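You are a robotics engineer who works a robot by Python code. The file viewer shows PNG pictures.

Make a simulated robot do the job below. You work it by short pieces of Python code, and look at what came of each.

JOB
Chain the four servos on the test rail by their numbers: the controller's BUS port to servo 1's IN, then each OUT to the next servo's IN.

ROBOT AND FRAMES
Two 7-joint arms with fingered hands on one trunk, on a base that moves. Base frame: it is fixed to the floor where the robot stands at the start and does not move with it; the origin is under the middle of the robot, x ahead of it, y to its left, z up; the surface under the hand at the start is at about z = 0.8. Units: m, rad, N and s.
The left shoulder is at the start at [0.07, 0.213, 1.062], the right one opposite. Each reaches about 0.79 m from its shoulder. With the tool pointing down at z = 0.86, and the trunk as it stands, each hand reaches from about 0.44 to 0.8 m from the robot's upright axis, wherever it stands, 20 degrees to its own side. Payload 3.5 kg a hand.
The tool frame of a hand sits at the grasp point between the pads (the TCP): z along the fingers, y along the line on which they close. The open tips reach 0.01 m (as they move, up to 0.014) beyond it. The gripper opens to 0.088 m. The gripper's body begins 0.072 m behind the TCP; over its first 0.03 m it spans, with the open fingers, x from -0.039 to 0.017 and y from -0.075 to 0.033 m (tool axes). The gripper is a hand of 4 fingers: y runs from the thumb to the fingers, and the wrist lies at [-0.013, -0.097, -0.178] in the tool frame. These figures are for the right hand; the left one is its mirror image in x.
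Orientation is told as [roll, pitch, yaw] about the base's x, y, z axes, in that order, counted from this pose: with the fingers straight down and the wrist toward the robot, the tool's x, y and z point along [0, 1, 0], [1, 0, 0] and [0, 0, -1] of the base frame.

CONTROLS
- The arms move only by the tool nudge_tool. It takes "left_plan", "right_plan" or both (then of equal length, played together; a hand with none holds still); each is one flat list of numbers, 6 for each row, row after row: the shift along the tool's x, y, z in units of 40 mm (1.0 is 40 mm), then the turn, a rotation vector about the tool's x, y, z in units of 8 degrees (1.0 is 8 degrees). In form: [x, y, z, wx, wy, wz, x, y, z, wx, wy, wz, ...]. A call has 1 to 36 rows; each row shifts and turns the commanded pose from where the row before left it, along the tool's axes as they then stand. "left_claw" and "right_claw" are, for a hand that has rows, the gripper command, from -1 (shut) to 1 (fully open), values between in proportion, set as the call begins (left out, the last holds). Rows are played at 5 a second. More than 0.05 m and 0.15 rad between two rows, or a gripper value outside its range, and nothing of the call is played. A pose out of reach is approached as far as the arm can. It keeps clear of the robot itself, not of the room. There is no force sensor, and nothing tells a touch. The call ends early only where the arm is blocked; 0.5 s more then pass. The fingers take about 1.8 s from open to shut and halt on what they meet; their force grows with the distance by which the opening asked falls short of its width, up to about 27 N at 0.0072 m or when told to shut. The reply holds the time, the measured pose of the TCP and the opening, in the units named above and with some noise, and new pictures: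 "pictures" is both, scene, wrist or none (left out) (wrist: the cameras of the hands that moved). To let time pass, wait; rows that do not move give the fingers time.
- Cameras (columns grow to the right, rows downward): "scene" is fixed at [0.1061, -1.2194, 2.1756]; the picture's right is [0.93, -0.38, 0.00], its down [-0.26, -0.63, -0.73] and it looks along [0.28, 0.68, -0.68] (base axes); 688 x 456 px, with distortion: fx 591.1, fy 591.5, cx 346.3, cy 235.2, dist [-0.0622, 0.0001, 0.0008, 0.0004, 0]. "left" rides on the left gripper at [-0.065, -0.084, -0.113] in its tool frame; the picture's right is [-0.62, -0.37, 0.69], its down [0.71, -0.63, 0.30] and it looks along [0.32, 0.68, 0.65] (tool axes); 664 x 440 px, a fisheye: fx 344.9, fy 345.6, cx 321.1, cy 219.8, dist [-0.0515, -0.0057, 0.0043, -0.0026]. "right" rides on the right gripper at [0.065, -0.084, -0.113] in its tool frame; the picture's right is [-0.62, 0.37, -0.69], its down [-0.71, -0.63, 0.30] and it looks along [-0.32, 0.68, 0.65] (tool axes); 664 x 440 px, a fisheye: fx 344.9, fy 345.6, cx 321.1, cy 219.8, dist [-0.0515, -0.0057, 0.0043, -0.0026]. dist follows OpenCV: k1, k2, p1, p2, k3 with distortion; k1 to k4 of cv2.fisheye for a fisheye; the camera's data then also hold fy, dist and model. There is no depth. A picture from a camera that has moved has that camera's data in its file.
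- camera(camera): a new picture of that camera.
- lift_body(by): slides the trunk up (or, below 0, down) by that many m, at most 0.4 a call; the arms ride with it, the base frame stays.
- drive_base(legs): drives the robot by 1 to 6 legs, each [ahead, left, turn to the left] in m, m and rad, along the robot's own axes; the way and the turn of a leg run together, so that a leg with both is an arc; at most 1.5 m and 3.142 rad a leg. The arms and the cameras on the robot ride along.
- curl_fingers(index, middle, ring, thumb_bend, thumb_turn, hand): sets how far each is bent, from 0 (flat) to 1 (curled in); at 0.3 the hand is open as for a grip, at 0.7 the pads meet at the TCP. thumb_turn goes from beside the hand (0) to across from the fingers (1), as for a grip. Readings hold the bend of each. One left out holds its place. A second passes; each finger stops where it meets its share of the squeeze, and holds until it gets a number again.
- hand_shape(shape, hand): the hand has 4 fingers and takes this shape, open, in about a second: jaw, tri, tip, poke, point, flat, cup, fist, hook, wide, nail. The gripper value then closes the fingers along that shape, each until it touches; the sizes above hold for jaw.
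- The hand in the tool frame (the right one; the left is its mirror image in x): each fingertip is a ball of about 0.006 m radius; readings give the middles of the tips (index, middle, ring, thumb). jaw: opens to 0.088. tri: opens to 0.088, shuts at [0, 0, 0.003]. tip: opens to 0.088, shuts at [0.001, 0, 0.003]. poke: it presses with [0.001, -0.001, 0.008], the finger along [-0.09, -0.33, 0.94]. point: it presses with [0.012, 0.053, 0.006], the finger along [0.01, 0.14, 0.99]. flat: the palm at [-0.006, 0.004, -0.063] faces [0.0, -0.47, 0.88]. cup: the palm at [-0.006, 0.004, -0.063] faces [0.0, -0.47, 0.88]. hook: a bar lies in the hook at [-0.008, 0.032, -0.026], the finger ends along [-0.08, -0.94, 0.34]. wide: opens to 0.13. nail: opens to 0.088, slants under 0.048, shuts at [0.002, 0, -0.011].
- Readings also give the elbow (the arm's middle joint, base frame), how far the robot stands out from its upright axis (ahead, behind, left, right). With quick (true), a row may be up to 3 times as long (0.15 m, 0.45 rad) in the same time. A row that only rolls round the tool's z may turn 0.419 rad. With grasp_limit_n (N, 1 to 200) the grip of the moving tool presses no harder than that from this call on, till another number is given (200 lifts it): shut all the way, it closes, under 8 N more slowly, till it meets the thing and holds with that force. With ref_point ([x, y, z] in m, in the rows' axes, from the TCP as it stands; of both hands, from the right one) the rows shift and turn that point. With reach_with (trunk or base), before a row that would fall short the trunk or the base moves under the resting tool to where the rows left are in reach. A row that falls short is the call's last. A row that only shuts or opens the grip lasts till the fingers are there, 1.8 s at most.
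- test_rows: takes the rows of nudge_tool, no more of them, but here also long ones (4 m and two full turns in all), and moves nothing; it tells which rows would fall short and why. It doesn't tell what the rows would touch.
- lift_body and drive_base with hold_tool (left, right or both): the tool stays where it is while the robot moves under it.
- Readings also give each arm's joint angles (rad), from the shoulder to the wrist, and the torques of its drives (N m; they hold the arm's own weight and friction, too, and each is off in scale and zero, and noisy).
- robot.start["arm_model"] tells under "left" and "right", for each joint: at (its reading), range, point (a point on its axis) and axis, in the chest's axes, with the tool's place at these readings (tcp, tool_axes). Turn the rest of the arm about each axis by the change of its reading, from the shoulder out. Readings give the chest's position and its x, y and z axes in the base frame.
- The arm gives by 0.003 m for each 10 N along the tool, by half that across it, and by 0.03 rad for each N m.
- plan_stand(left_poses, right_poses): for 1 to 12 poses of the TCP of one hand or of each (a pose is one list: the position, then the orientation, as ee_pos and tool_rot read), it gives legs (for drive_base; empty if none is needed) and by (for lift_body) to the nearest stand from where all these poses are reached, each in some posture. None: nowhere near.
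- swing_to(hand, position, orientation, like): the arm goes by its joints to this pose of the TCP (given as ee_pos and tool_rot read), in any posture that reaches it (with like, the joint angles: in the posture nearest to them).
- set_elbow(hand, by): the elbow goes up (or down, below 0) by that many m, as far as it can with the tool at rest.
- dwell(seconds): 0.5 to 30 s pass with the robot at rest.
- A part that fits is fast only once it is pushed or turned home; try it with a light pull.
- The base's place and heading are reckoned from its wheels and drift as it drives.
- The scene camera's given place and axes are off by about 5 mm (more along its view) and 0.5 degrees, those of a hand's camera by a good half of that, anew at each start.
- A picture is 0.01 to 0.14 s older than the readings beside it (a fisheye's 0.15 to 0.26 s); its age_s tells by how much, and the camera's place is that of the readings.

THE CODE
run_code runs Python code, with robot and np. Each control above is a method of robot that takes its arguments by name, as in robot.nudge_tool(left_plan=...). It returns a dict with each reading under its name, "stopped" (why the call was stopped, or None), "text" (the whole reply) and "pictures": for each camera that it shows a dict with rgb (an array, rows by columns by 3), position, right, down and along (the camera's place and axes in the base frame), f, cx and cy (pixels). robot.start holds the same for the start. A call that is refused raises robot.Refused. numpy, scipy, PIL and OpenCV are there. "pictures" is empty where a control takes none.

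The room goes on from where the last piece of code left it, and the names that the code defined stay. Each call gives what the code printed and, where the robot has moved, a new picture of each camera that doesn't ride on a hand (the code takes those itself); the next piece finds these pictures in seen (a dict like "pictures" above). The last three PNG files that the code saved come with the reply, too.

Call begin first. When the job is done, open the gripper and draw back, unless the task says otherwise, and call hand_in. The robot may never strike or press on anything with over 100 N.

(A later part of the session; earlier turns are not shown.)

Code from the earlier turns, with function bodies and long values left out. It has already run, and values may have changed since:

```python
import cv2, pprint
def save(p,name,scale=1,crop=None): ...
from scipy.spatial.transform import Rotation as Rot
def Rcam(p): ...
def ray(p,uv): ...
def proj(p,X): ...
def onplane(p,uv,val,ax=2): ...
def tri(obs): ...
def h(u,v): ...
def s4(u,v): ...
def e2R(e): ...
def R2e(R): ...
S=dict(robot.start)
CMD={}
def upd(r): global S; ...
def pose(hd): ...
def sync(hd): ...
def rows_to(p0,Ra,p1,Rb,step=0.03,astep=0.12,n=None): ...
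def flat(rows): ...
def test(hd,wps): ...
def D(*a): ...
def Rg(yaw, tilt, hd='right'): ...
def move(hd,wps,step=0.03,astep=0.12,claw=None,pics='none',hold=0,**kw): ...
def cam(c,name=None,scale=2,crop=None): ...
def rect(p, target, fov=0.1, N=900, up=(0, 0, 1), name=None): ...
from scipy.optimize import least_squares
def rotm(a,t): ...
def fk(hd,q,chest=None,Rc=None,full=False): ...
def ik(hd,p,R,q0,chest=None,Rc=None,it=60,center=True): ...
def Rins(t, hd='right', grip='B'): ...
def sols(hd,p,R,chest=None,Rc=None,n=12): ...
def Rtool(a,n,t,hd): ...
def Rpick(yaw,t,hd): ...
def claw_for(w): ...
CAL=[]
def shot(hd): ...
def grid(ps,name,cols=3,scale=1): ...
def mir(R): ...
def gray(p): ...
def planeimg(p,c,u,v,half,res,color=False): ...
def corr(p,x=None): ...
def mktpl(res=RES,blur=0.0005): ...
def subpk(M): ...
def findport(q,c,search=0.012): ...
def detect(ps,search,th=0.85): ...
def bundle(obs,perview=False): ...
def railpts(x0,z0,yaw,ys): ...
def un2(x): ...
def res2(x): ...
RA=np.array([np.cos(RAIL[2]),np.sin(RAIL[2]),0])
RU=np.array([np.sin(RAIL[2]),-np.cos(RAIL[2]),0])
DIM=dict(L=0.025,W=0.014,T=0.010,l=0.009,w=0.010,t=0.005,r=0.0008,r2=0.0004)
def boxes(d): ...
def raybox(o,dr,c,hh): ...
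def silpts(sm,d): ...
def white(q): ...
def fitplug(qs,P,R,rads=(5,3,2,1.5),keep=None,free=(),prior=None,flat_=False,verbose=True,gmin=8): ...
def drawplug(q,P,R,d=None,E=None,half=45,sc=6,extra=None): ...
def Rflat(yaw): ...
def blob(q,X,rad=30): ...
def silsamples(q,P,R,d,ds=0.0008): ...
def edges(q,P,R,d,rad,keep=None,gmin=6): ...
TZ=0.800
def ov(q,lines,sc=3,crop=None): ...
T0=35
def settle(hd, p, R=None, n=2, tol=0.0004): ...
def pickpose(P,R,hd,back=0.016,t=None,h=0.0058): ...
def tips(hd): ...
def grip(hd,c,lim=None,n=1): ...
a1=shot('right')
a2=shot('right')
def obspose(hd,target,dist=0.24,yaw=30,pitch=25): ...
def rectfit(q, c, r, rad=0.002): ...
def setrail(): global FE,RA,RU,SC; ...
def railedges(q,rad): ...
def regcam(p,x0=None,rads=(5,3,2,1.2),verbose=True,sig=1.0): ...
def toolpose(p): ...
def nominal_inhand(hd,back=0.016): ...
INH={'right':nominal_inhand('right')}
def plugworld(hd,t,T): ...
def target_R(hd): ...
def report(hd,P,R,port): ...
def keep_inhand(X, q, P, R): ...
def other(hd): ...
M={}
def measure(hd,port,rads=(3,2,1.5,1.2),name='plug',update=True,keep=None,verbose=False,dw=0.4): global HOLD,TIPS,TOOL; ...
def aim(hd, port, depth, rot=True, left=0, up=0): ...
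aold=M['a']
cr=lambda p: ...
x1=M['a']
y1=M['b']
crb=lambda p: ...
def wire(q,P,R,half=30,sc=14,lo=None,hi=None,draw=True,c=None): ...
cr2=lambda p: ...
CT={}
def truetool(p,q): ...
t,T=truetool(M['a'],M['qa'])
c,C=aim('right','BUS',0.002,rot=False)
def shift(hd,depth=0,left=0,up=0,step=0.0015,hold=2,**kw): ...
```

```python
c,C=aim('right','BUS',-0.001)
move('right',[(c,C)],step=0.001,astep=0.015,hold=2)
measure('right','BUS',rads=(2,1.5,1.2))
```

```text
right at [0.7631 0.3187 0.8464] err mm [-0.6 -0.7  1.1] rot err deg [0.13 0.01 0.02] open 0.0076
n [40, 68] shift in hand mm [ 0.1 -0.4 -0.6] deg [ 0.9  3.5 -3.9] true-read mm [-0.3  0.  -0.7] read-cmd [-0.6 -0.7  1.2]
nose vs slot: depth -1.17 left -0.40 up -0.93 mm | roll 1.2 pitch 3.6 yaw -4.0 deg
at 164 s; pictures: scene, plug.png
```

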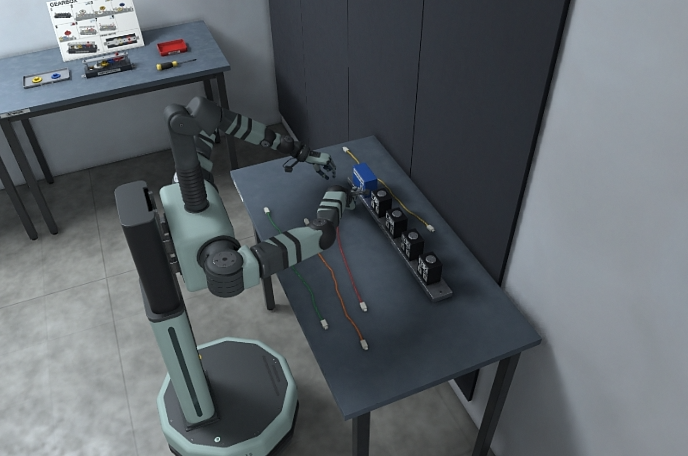

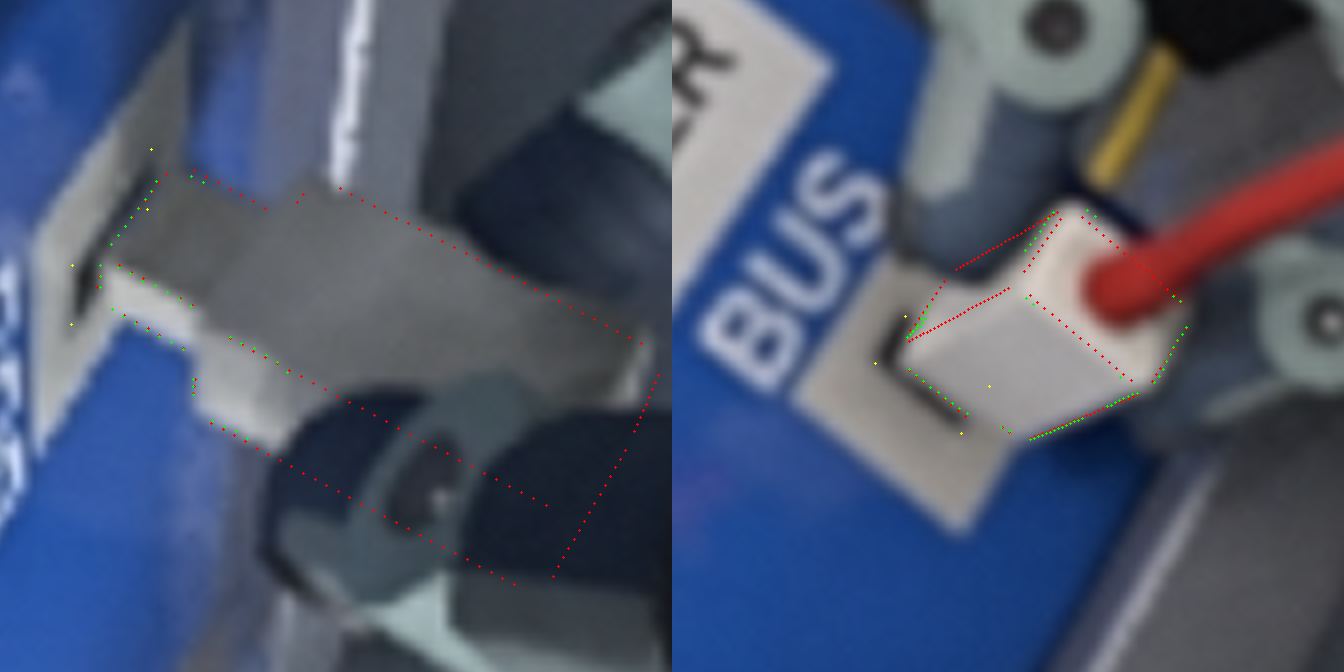

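```python
def crc(p,c=(283,270),half=45,sc=8): return cv2.resize(p['rgb'][c[1]-half:c[1]+half,c[0]-half:c[0]+half],None,fx=sc,fy=sc,interpolation=cv2.INTER_CUBIC)
def anag(A_,B_): return np.clip(np.dstack([A_.mean(2),B_.mean(2),B_.mean(2)])*1.4,0,255).astype(np.uint8)
A_=crc(x1);B_=crc(M['a'])
grid([A_,B_,anag(A_,B_),wire(M['qb'],M['P'],M['R'],30,12,120,240)],'cmp',2)
print(S['right_fingertips'],S['right_bend'])
```

```text
[[-0.0003, 0.011, 0.0049], [-0.0066, -0.0023, -0.0503], [-0.0211, -0.0035, -0.0545], [0.0011, -0.0111, 0.0034]] [0.65, 1.0, 1.0, 0.67, 1.0]
at 164 s; pictures: cmp.png
```

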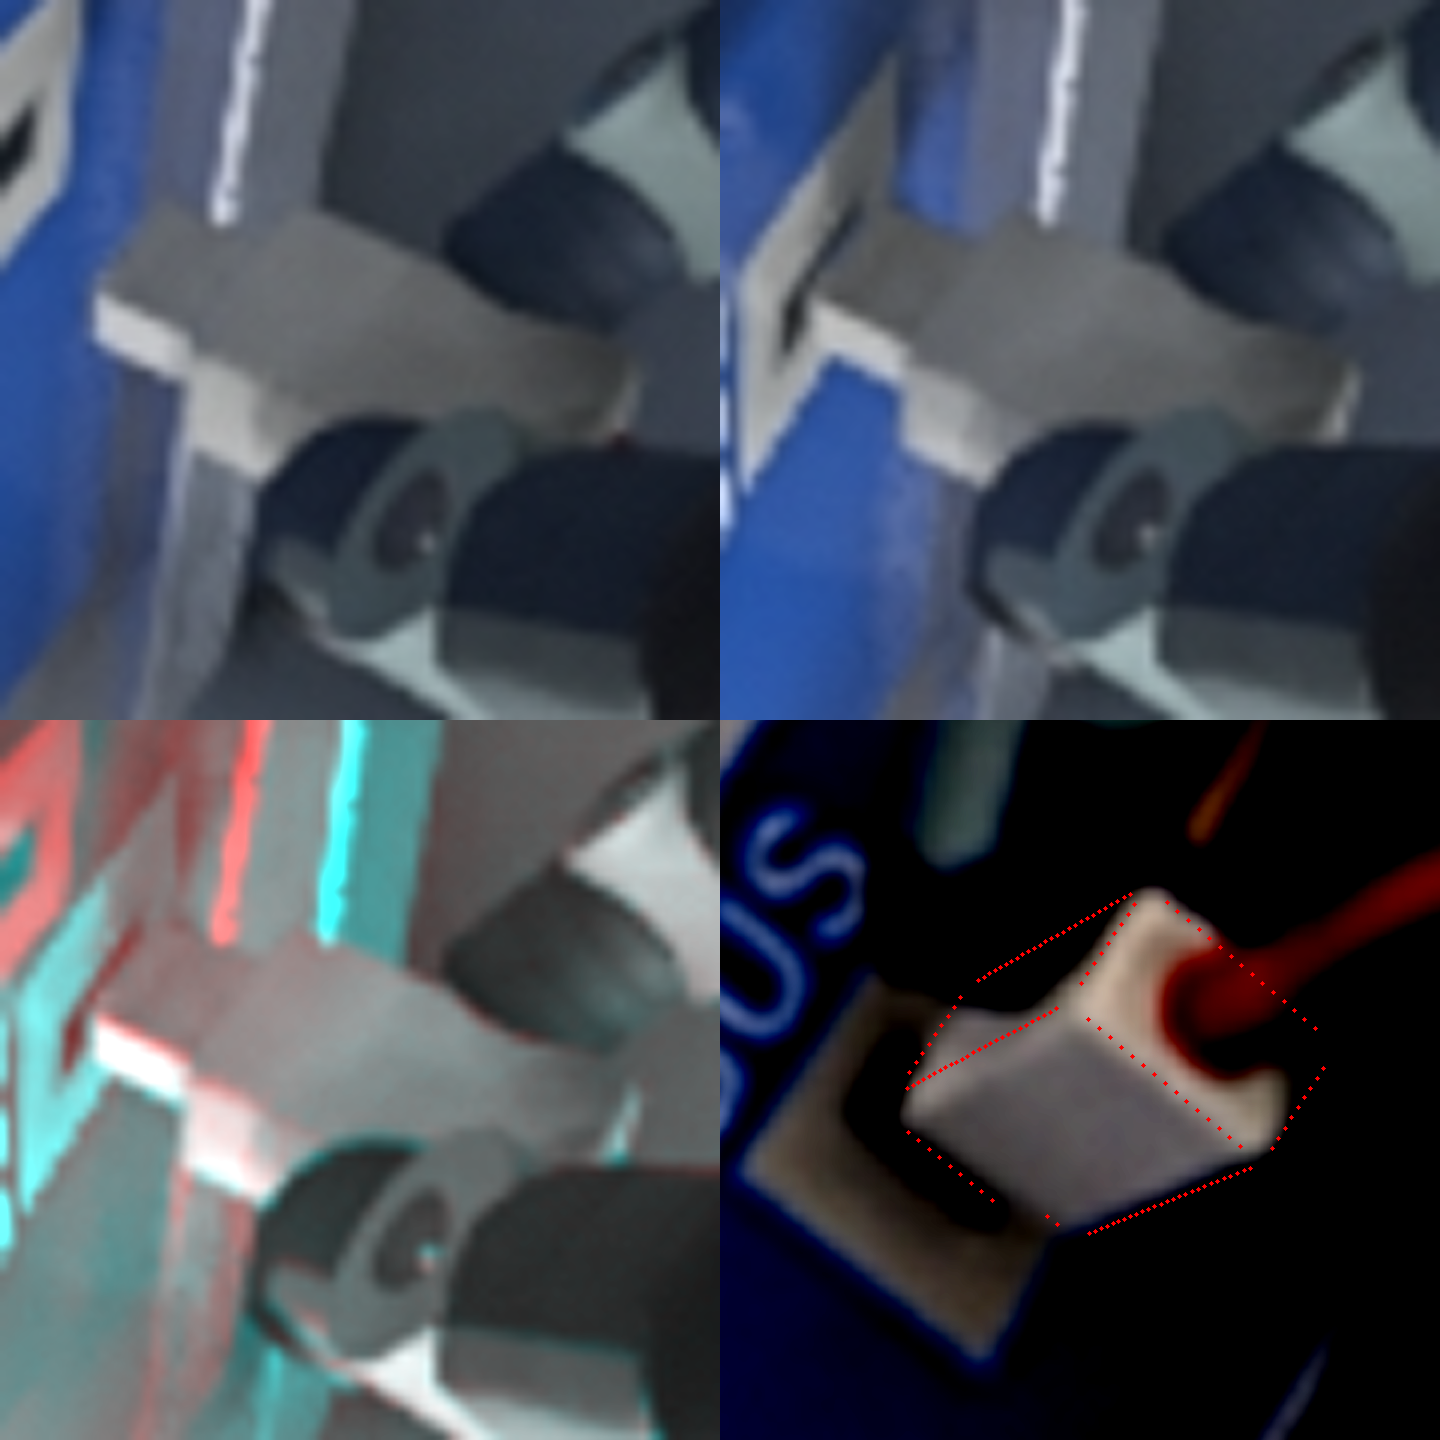

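```python
HIST=[]
_measure=measure
def measure(*a,**k):
    r=_measure(*a,**k);HIST.append(dict(M,cmd=CMD[a[0]]));return r
shift('right',0,0.5,0.8,hold=1)
measure('right','BUS',rads=(2,1.5,1.2),name='p1')
shift('right',3,0,0,step=0.001)
measure('right','BUS',rads=(2,1.5,1.2))
```

```text
right at [0.7623 0.3186 0.8467] err mm [-1.3 -1.3  0.6] rot err deg [ 0.11 -0.02  0.02] open 0.0076
n [37, 79] shift in hand mm [-0.4  0.1 -0.5] deg [ 1.5  2.9 -1.1] true-read mm [ 1.1  0.2 -0.3] read-cmd [-1.3 -1.2  0.8]
nose vs slot: depth -1.04 left -0.27 up -0.97 mm | roll 2.7 pitch 6.6 yaw -5.0 deg
right at [0.7646 0.319  0.8463] err mm [-2.  -1.   0.2] rot err deg [0.01 0.13 0.08] open 0.0085
n [30, 35] shift in hand mm [ 1.5 -0.5  1.1] deg [-12.8  -6.1  -3.4] true-read mm [-1.4  0.3  0.3] read-cmd [ 0.7 -2.  -0. ]
nose vs slot: depth 2.94 left -1.99 up 0.93 mm | roll -9.7 pitch -0.0 yaw -9.0 deg
at 167 s; pictures: scene, p1.png, plug.png
```

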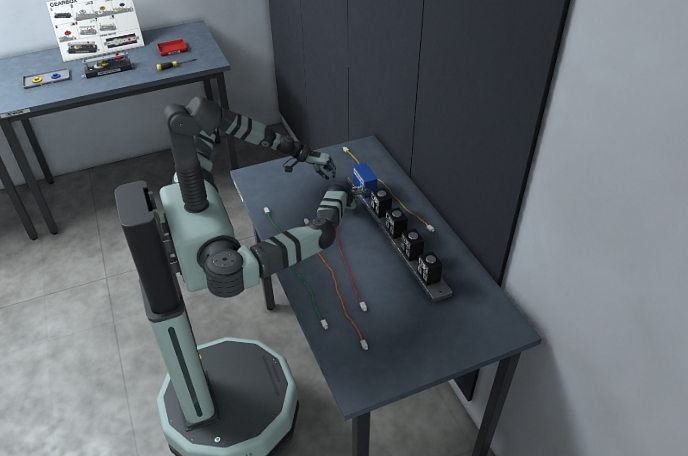

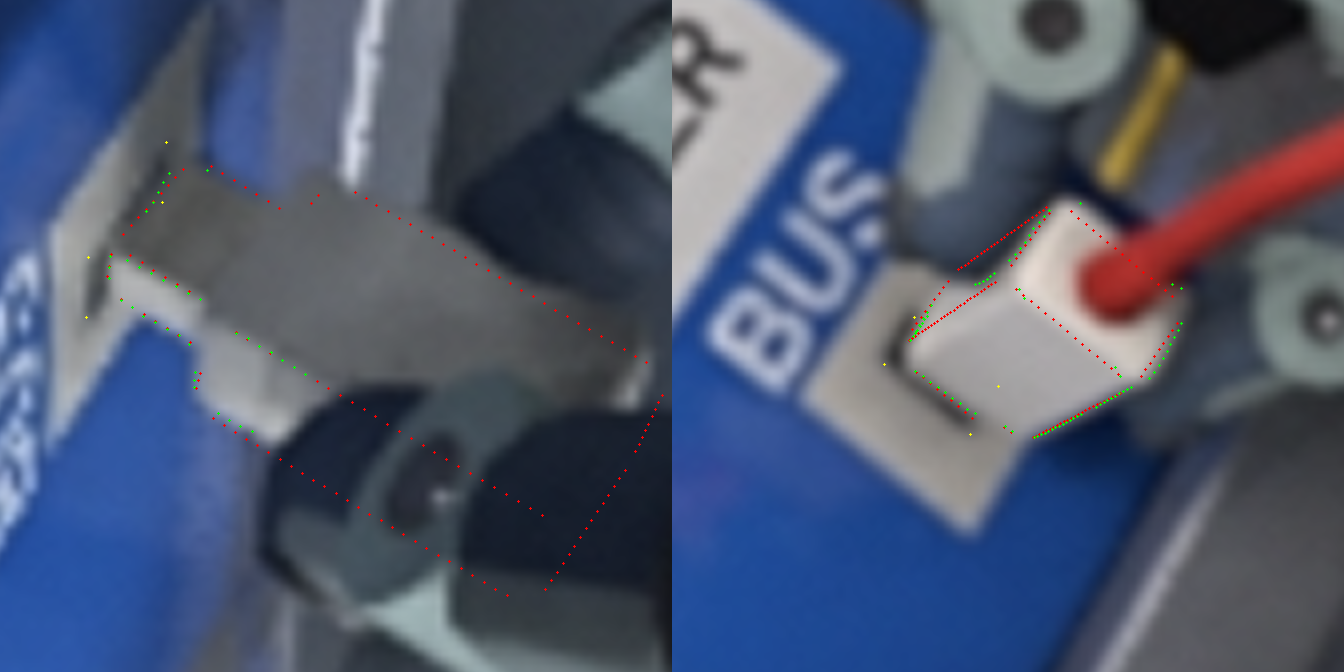

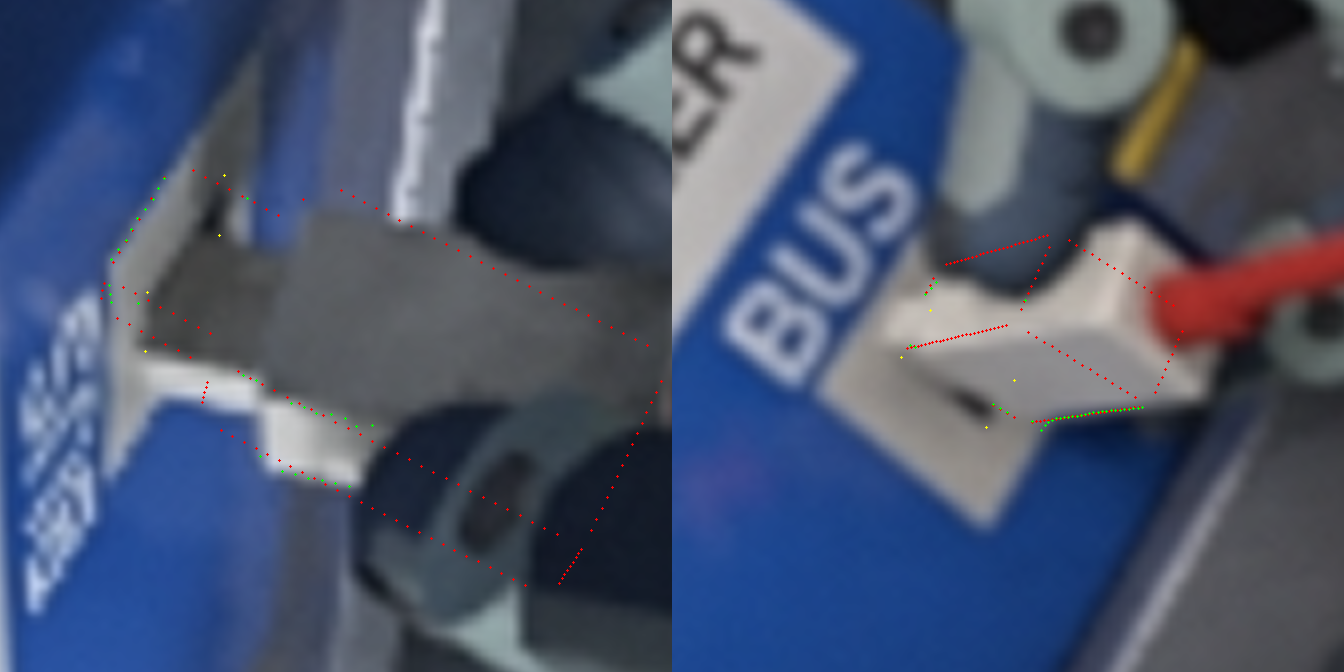

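```python
shift('right',-7,step=0.002)
upd(robot.dwell(seconds=0.5));a=cam('right');a['hd']='right';b=cam('left');b['hd']='left'
ps=[(x1,y1)]+[(h_['a'],h_['b']) for h_ in HIST]+[(a,b)]
grid([crc(p[0],(275,268),42,5) for p in ps]+[crc(p[1],(385,122),30,7) for p in ps],'cmp',len(ps))
save(HIST[-1]['b'],'b',3,(300,0,600,220))
```

```text
right at [0.758  0.318  0.8467] err mm [-1.6 -1.9  0.6] rot err deg [ 0.12 -0.02  0.14] open 0.0066
at 170 s; pictures: scene, cmp.png, b.png
```

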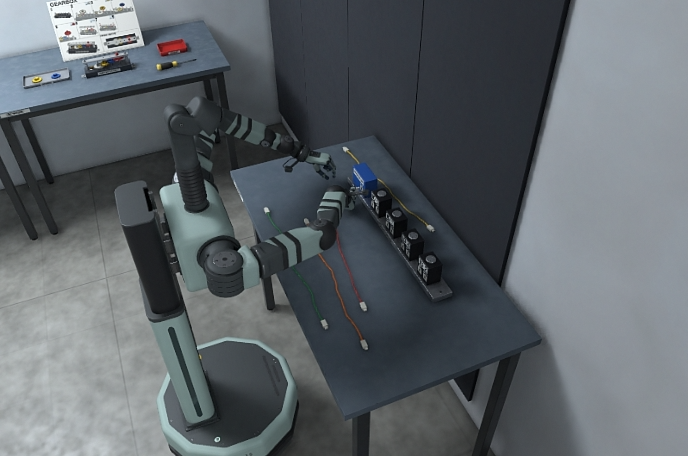

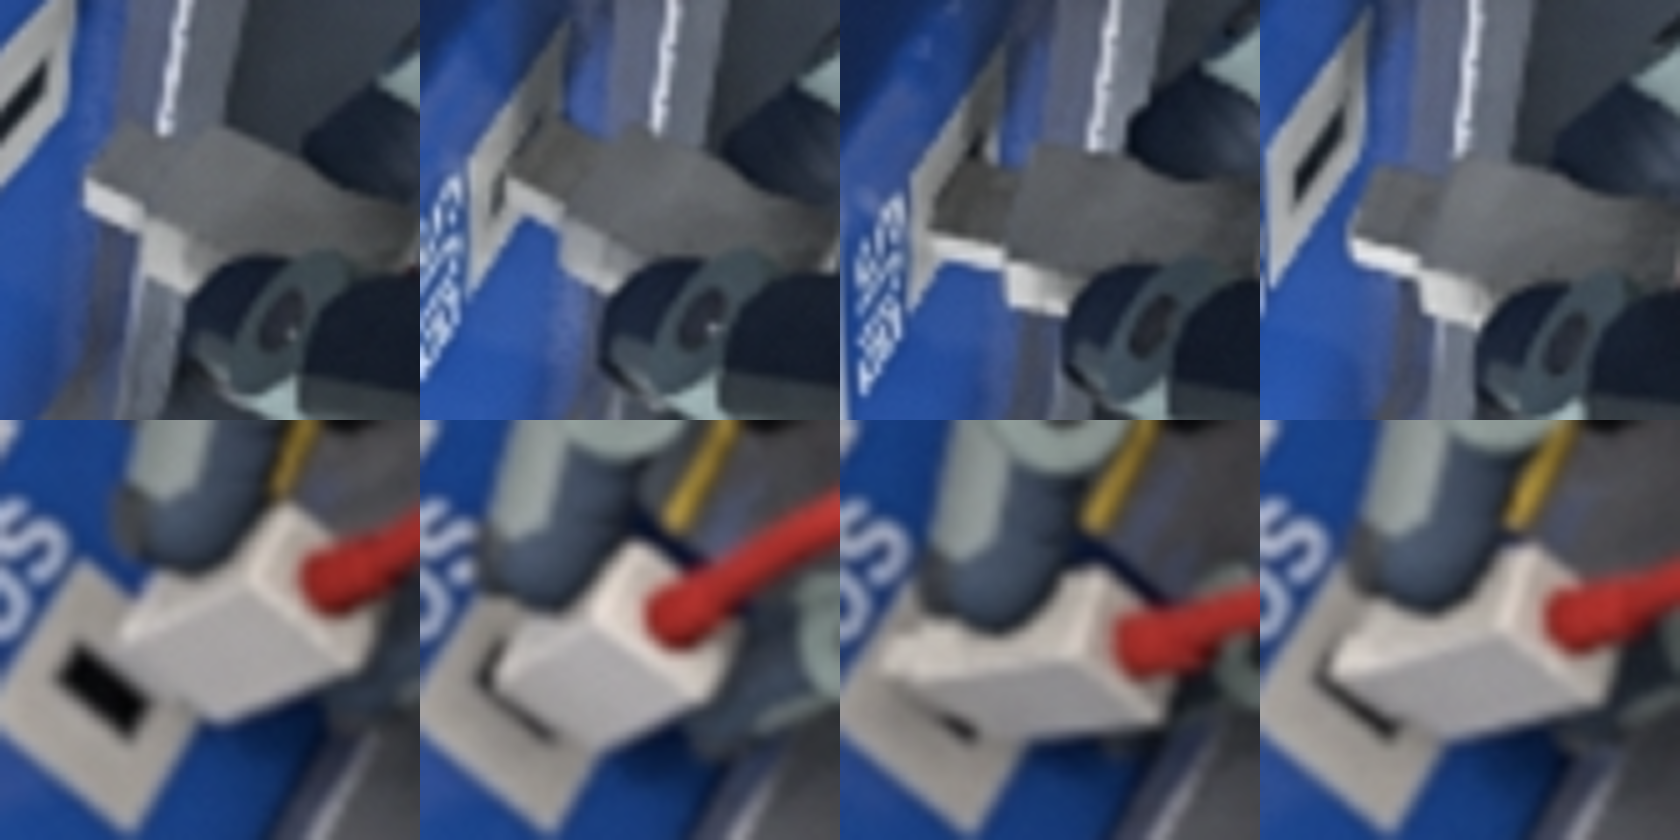

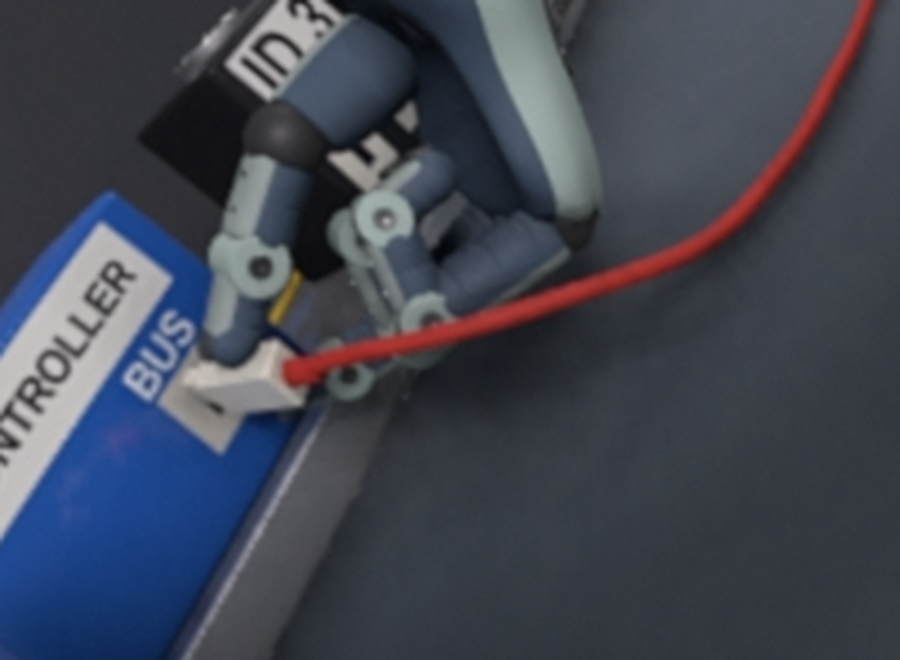

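```python
c,C=CMD['right']
G=Rpick(75,T0,'right');g=np.array([0.65,0.27,TZ+0.0095])
move('right',[(c+[-0.04,-0.01,0.02],C),(g+[0,0,0.06],G)],step=0.015,astep=0.08)
move('right',[(g+[0,0,0.004],G)],step=0.008)
x=shot('right')
grip('right',claw_for(0.03),None,4)
move('right',[(g+[0,-0.02,0.06],G)],step=0.015)
a=shot('right');grid([x,a],'a',2,1.3)
```

```text
right at [0.649  0.2687 0.8705] err mm [-1.  -1.3  1. ] rot err deg [-0.12 -0.26  0.05] open 0.0066
right at [0.6499 0.2691 0.8137] err mm [-0.1 -0.9  0.2] rot err deg [-0.12 -0.26  0.05] open 0.0066
open 0.0305 [0.0003, 0.0204, 0.0034] [0.0002, -0.0228, 0.0022] [0.6497 0.2691 0.8136]
right at [0.6487 0.2488 0.8692] err mm [-1.3 -1.2 -0.3] rot err deg [-0.12 -0.26  0.05] open 0.0305
at 184 s; pictures: scene, a.png
```

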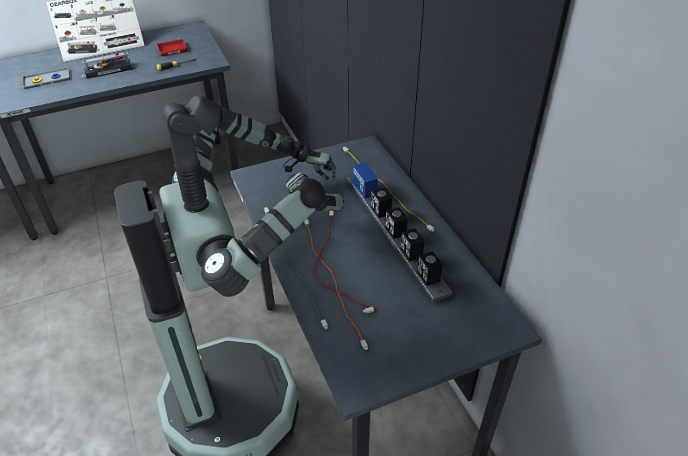

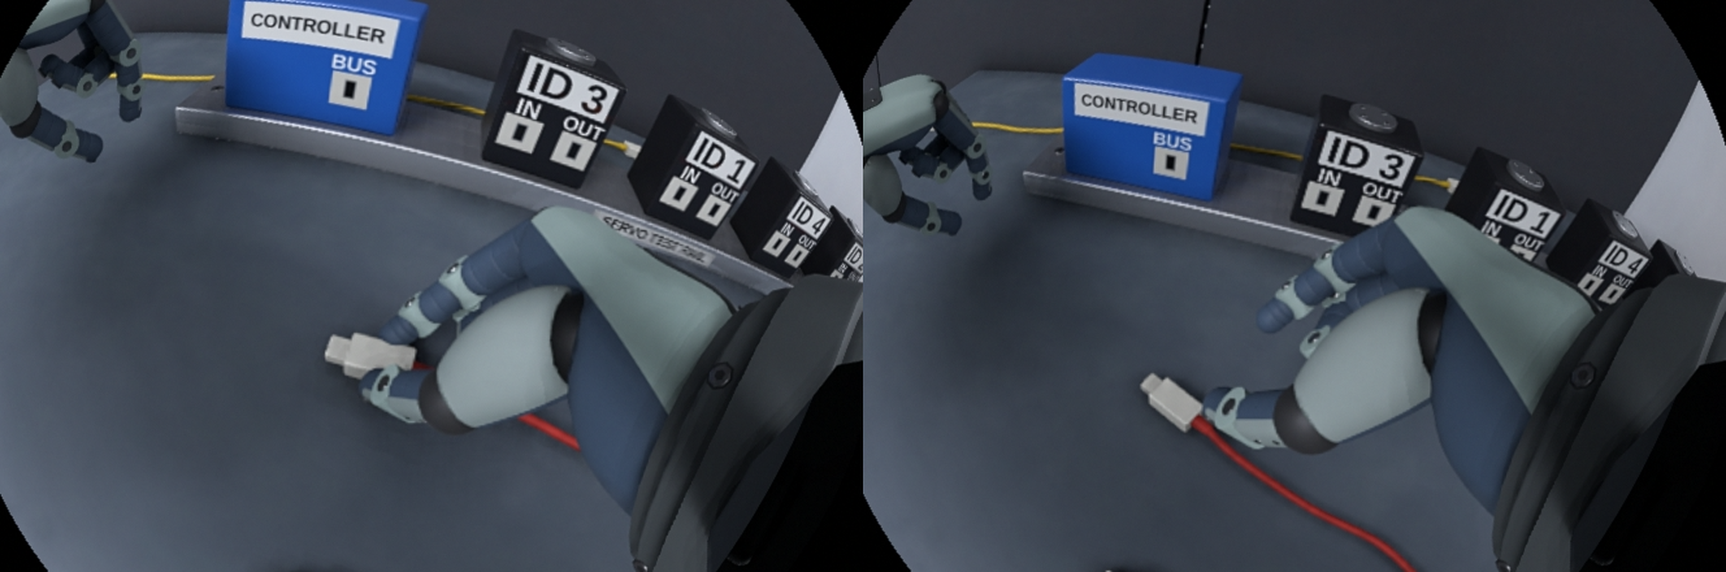

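```python
def campose(hd,campos,R): return np.array(campos)-R@CT[hd][0],R
w1=campose('right',[0.535,-0.365,0.845],Rg(40,55))
test('right',[([0.6,0.0,0.95],Rpick(90,35,'right')),(w1[0]+[0,0,0.08],w1[1]),w1])
move('right',[([0.6,0.0,0.95],Rpick(90,35,'right')),(w1[0]+[0,0,0.08],w1[1]),w1])
CL=[shot('right')]
print(w1[0])
save(CL[0],'a',2)
```

```text
every row is in reach
right fingertips at the last pose, as now bent (base frame): [[0.568, -0.195, 0.827], [0.56, -0.233, 0.857], [0.563, -0.234, 0.873], [0.595, -0.228, 0.828]]
right at [ 0.5802 -0.2131  0.8298] err mm [ 1.2 -1.3  0.4] rot err deg [0.05 0.03 0.18] open 0.0305
[ 0.579  -0.2118  0.8294]
at 193 s; pictures: scene, a.png
```

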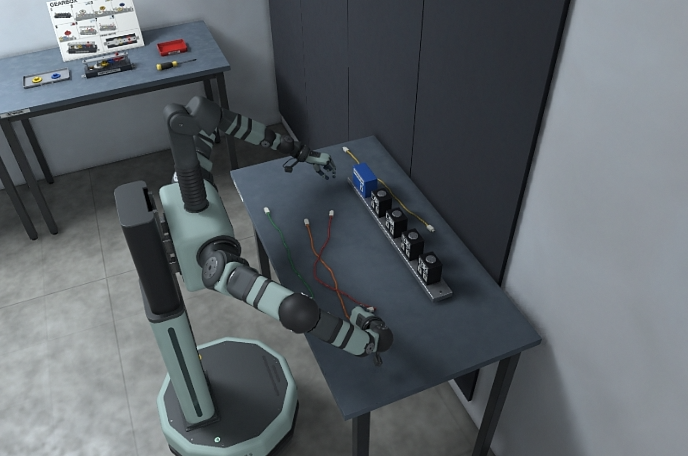

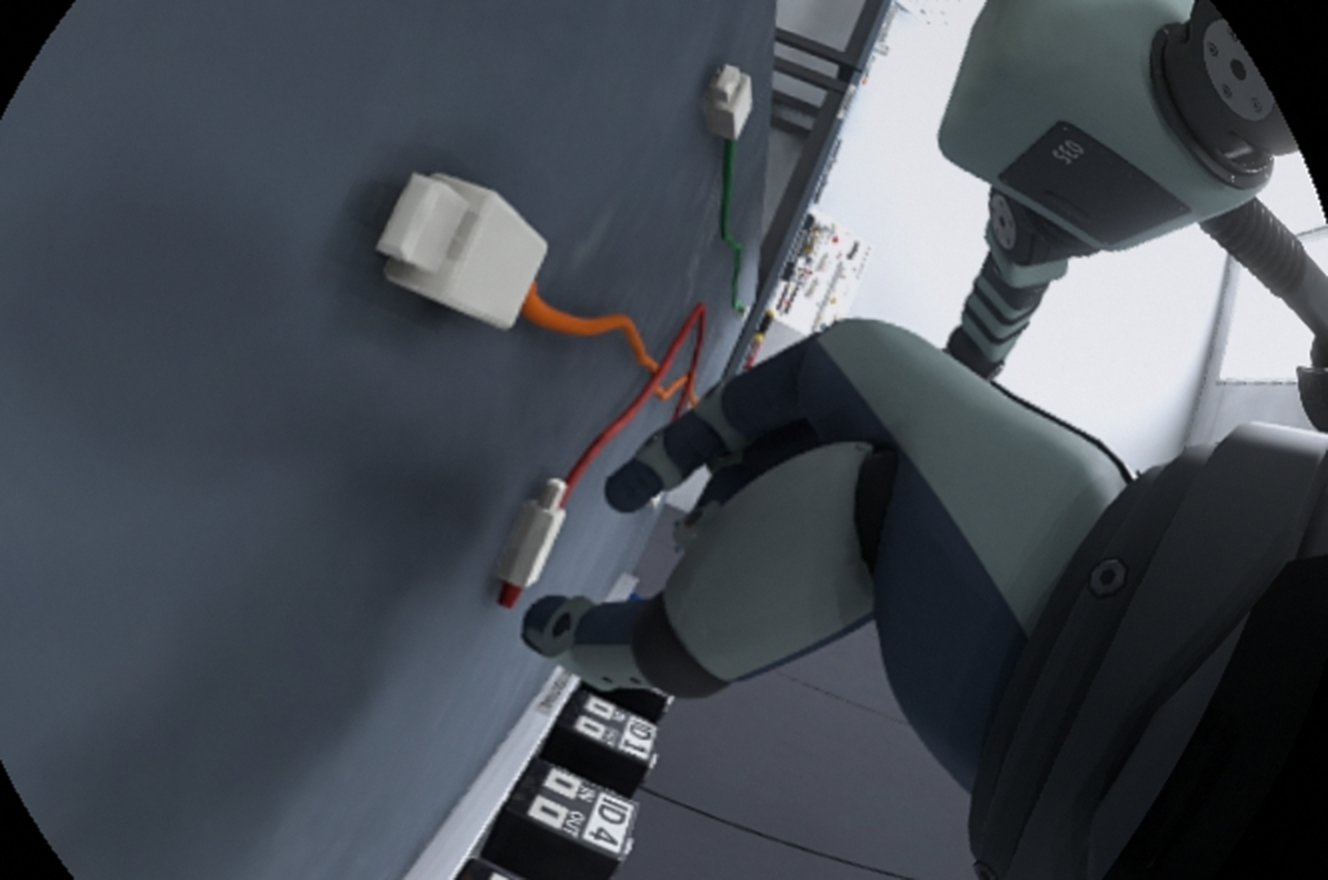

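```python
ims=[cv2.resize(CL[0]['rgb'][70:190,175:295],None,fx=6,fy=6,interpolation=cv2.INTER_CUBIC),cv2.resize(CL[0]['rgb'][205:325,220:340],None,fx=6,fy=6,interpolation=cv2.INTER_CUBIC)]
w2=campose('right',[0.475,-0.315,0.87],Rg(0,45));print(w2[0])
move('right',[(w1[0]+[0,0,0.03],w1[1]),w2]);CL.append(shot('right'))
w3=campose('right',[0.53,-0.29,0.975],Rg(20,0));print(w3[0])
move('right',[w3]);CL.append(shot('right'))
grid(ims,'cmp',2);save(CL[1],'a',2);save(CL[2],'b',2)
```

```text
[ 0.6025 -0.226   0.8317]
right at [ 0.6036 -0.2266  0.8307] err mm [ 1.1 -0.6 -1. ] rot err deg [ 0.23 -0.26  0.47] open 0.0305
[ 0.5588 -0.1848  0.8578]
right at [ 0.5601 -0.1857  0.8585] err mm [ 1.3 -0.9  0.7] rot err deg [-0.01 -0.13 -0.05] open 0.0305
at 198 s; pictures: scene, cmp.png, a.png, b.png
```

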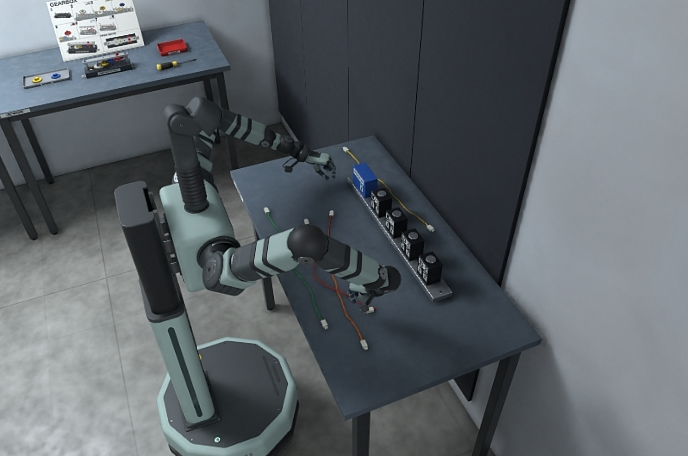

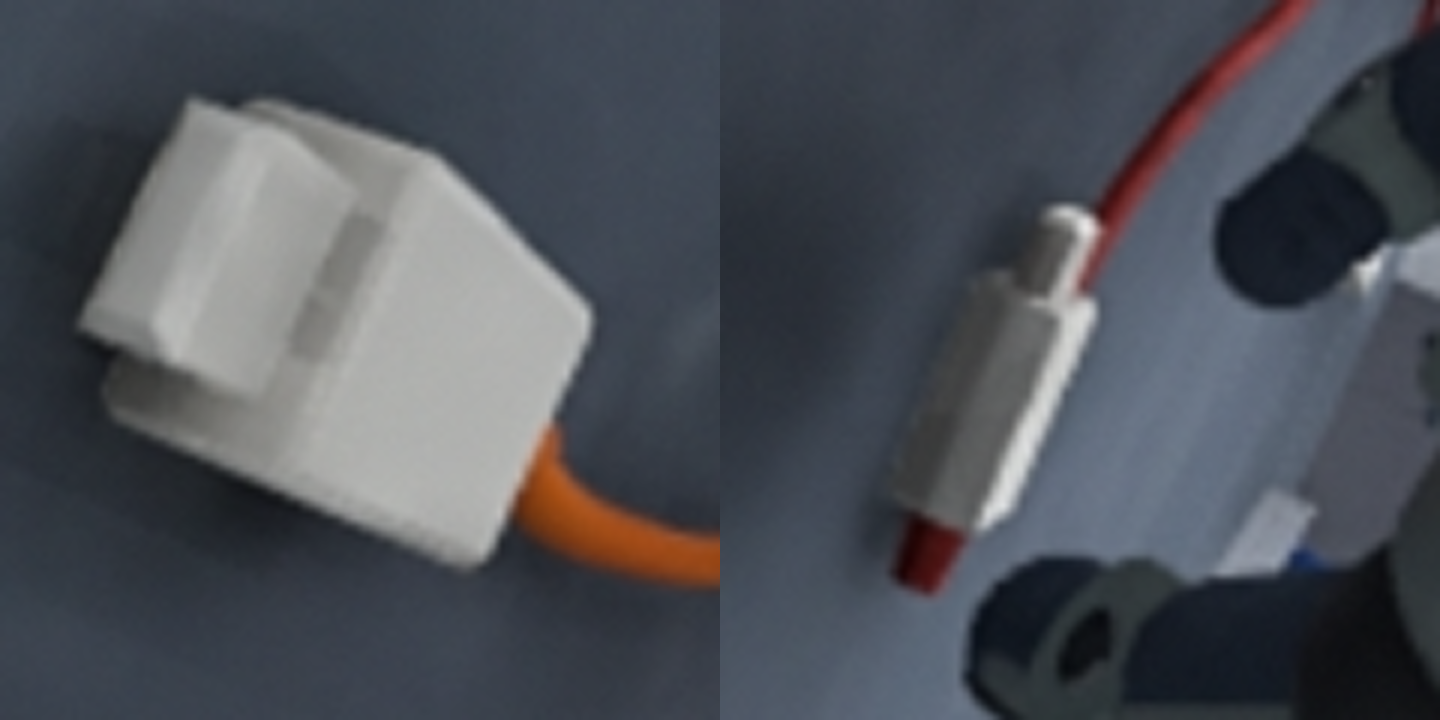

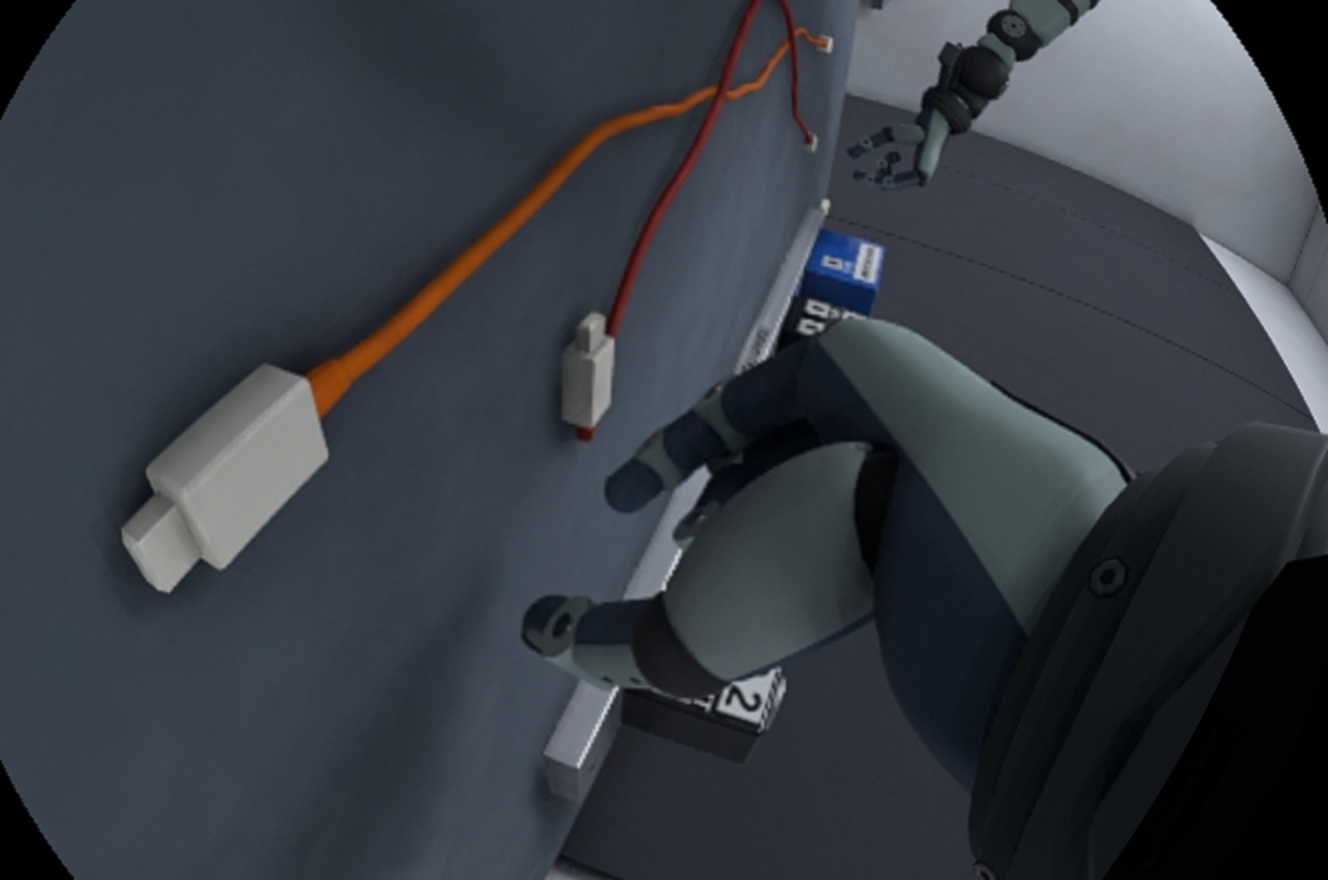

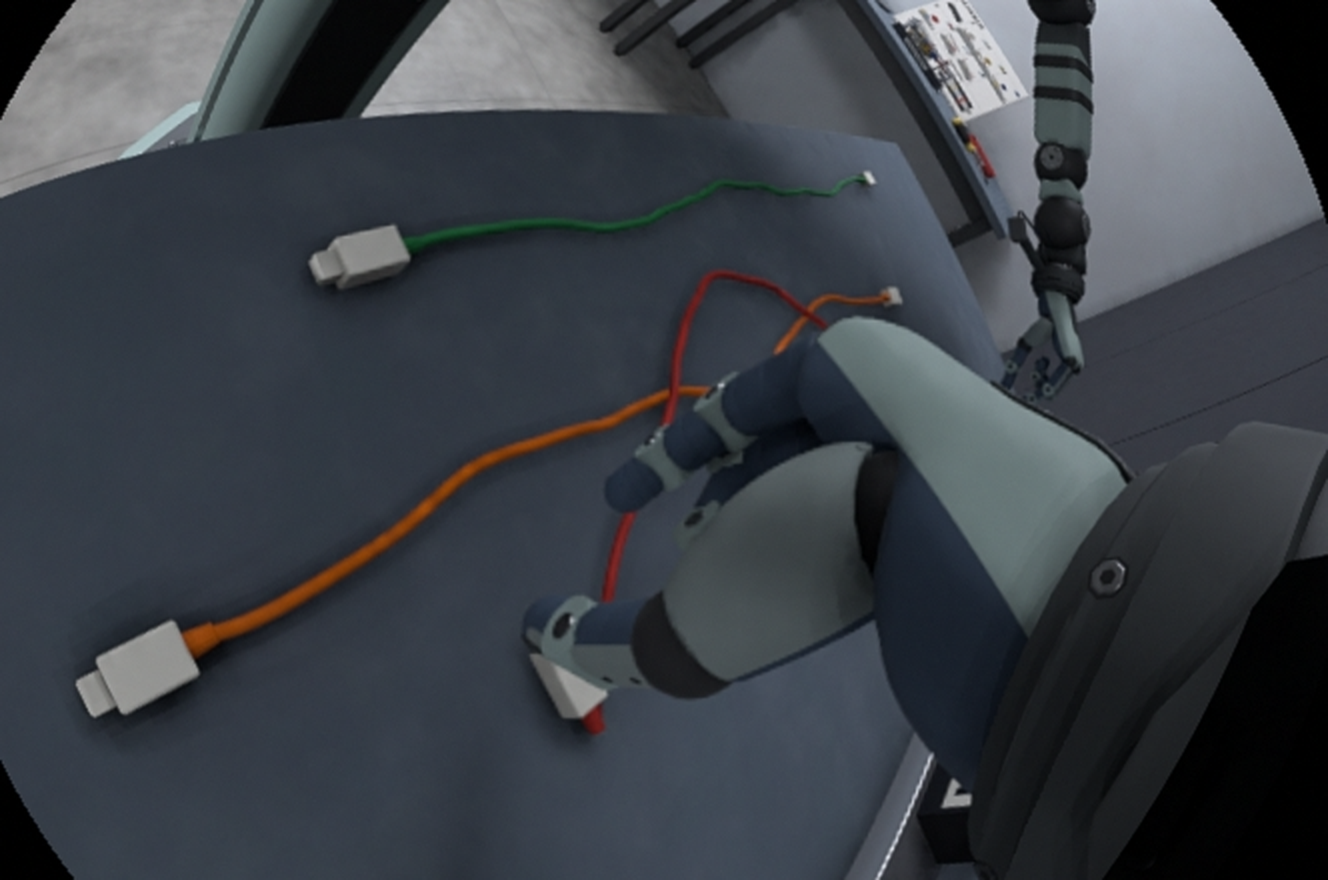

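```python
qs=[corr(p) for p in CL]
X,e=tri([(qs[0],h(465,240)),(qs[1],h(235,470)),(qs[2],h(145,668))]);print(X,e)
P,R,d,E=fitplug(qs,X+[0,-0.010,-0.001],Rflat(-95),rads=(9,7,5,4,3),flat_=True)
# joint fit: shared size, a small shift of each camera
def fitdims(qs,P,R,d,rads=(4,3,2,1.5,1.5),free=('L','W','T','l','w','t','r','r2')):
    off=np.zeros((len(qs),3));d=dict(d)
    for rad in rads:
        E=[edges(q,P+o,R,d,rad,None,3) for q,o in zip(qs,off)]
        def un(x):
            dd=dict(d)
            for i,k in enumerate(free): dd[k]=d[k]+x[6+i]
            return P+x[:3],Rot.from_rotvec(x[3:6]).as_matrix()@R,dd,x[6+len(free):].reshape(-1,3)
        def res(x):
            P2,R2,dd,of=un(x)
            return np.concatenate([((proj(q,silpts(sm,dd)@R2.T+P2+o)-uv)*nn).sum(1) for q,o,(sm,uv,nn,g) in zip(qs,of,E)]+[of.ravel()/0.002,R2[2,:2]*100,[(dd['r']-0.0007)/0.0003,(dd['r2']-0.0004)/0.0003]])
        s=least_squares(res,np.r_[np.zeros(6+len(free)),off.ravel()],loss='cauchy',f_scale=0.3*rad,x_scale=1e-3)
        P,R,d,off=un(s.x)
    return P,R,d,off,E
P,R,d,off,E=fitdims(qs,P,R,DIM)
print(P,Rot.from_matrix(R).as_euler('xyz',degrees=True),{k:round(v*1e3,2) for k,v in d.items()},off*1e3)
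grid([drawplug(q,P+o,R,d,e,half=70,sc=5) for q,o,e in zip(qs,off,E)],'plug',2)
```

```text
[ 0.5327 -0.2855  0.8054] [array([-0.1,  7.5]), array([-1.6, -3.8]), array([-2.1, -1.1])]
n [95, 171, 96] med res 0.54
[ 0.5327 -0.2961  0.8059] [  0.5446   0.4833 -92.3101] {'L': np.float64(23.62), 'W': np.float64(13.73), 'T': np.float64(7.94), 'l': np.float64(7.95), 'w': np.float64(8.7), 't': np.float64(3.75), 'r': np.float64(-0.59), 'r2': np.float64(-0.76)} [[-0.5806  0.6214 -0.263 ]
 [ 0.1023 -0.3618 -0.0111]
 [ 0.3578 -0.111   0.2775]]
at 198 s; pictures: plug.png
```

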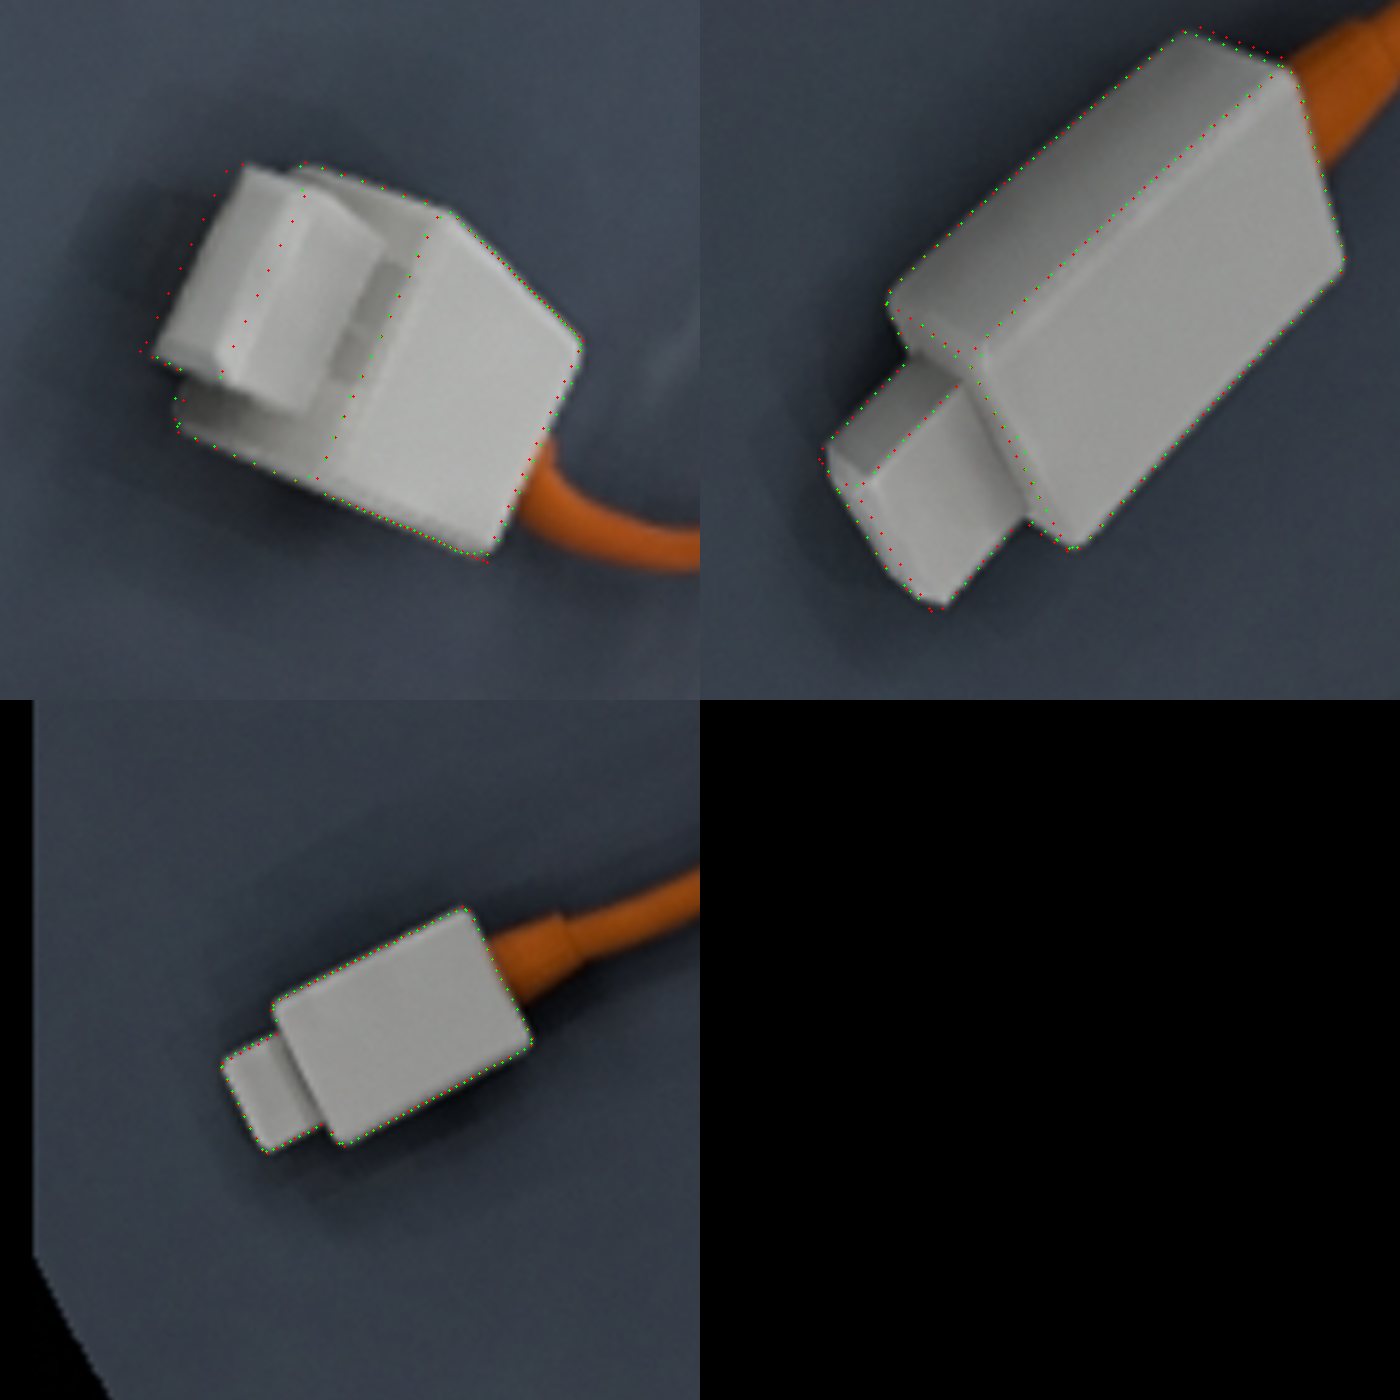

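```python
def sil_only(f):
    def g(q,P,R,d,rad,keep=None,gmin=6):
        E=f(q,P,R,d,rad,keep,gmin);m=E[0][:,7]==0;return tuple(e[m] for e in E)
    return g
edges_all=edges;edges=sil_only(edges_all)
d0=dict(DIM);d0.update(L=0.024,W=0.014,T=0.009,l=0.008,w=0.009,t=0.0045,r=0.0007,r2=0.0003)
P,R,d,off,E=fitdims(qs,P,R,d0,free=('L','W','T','l','w','t'))
print(P,Rot.from_matrix(R).as_euler('xyz',degrees=True),{k:round(v*1e3,2) for k,v in d.items()},off*1e3)
grid([drawplug(q,P+o,R,d,e,half=70,sc=5) for q,o,e in zip(qs,off,E)]+[cv2.resize(planeimg(qs[2],P+off[2]+0.002*R[:,2]+0.004*R[:,0],R[:,0],-R[:,1],0.008,0.00004,True),(700,700))],'plug',2)
```

```text
[ 0.5323 -0.2963  0.8063] [  0.264   -0.1261 -92.6082] {'L': np.float64(23.74), 'W': np.float64(13.85), 'T': np.float64(9.28), 'l': np.float64(7.84), 'w': np.float64(9.03), 't': np.float64(4.51), 'r': 0.7, 'r2': 0.3} [[-0.3845  1.0841 -0.4711]
 [-0.0948 -0.4984  0.2437]
 [ 0.6136 -0.0612  0.1465]]
at 198 s; pictures: plug.png
```

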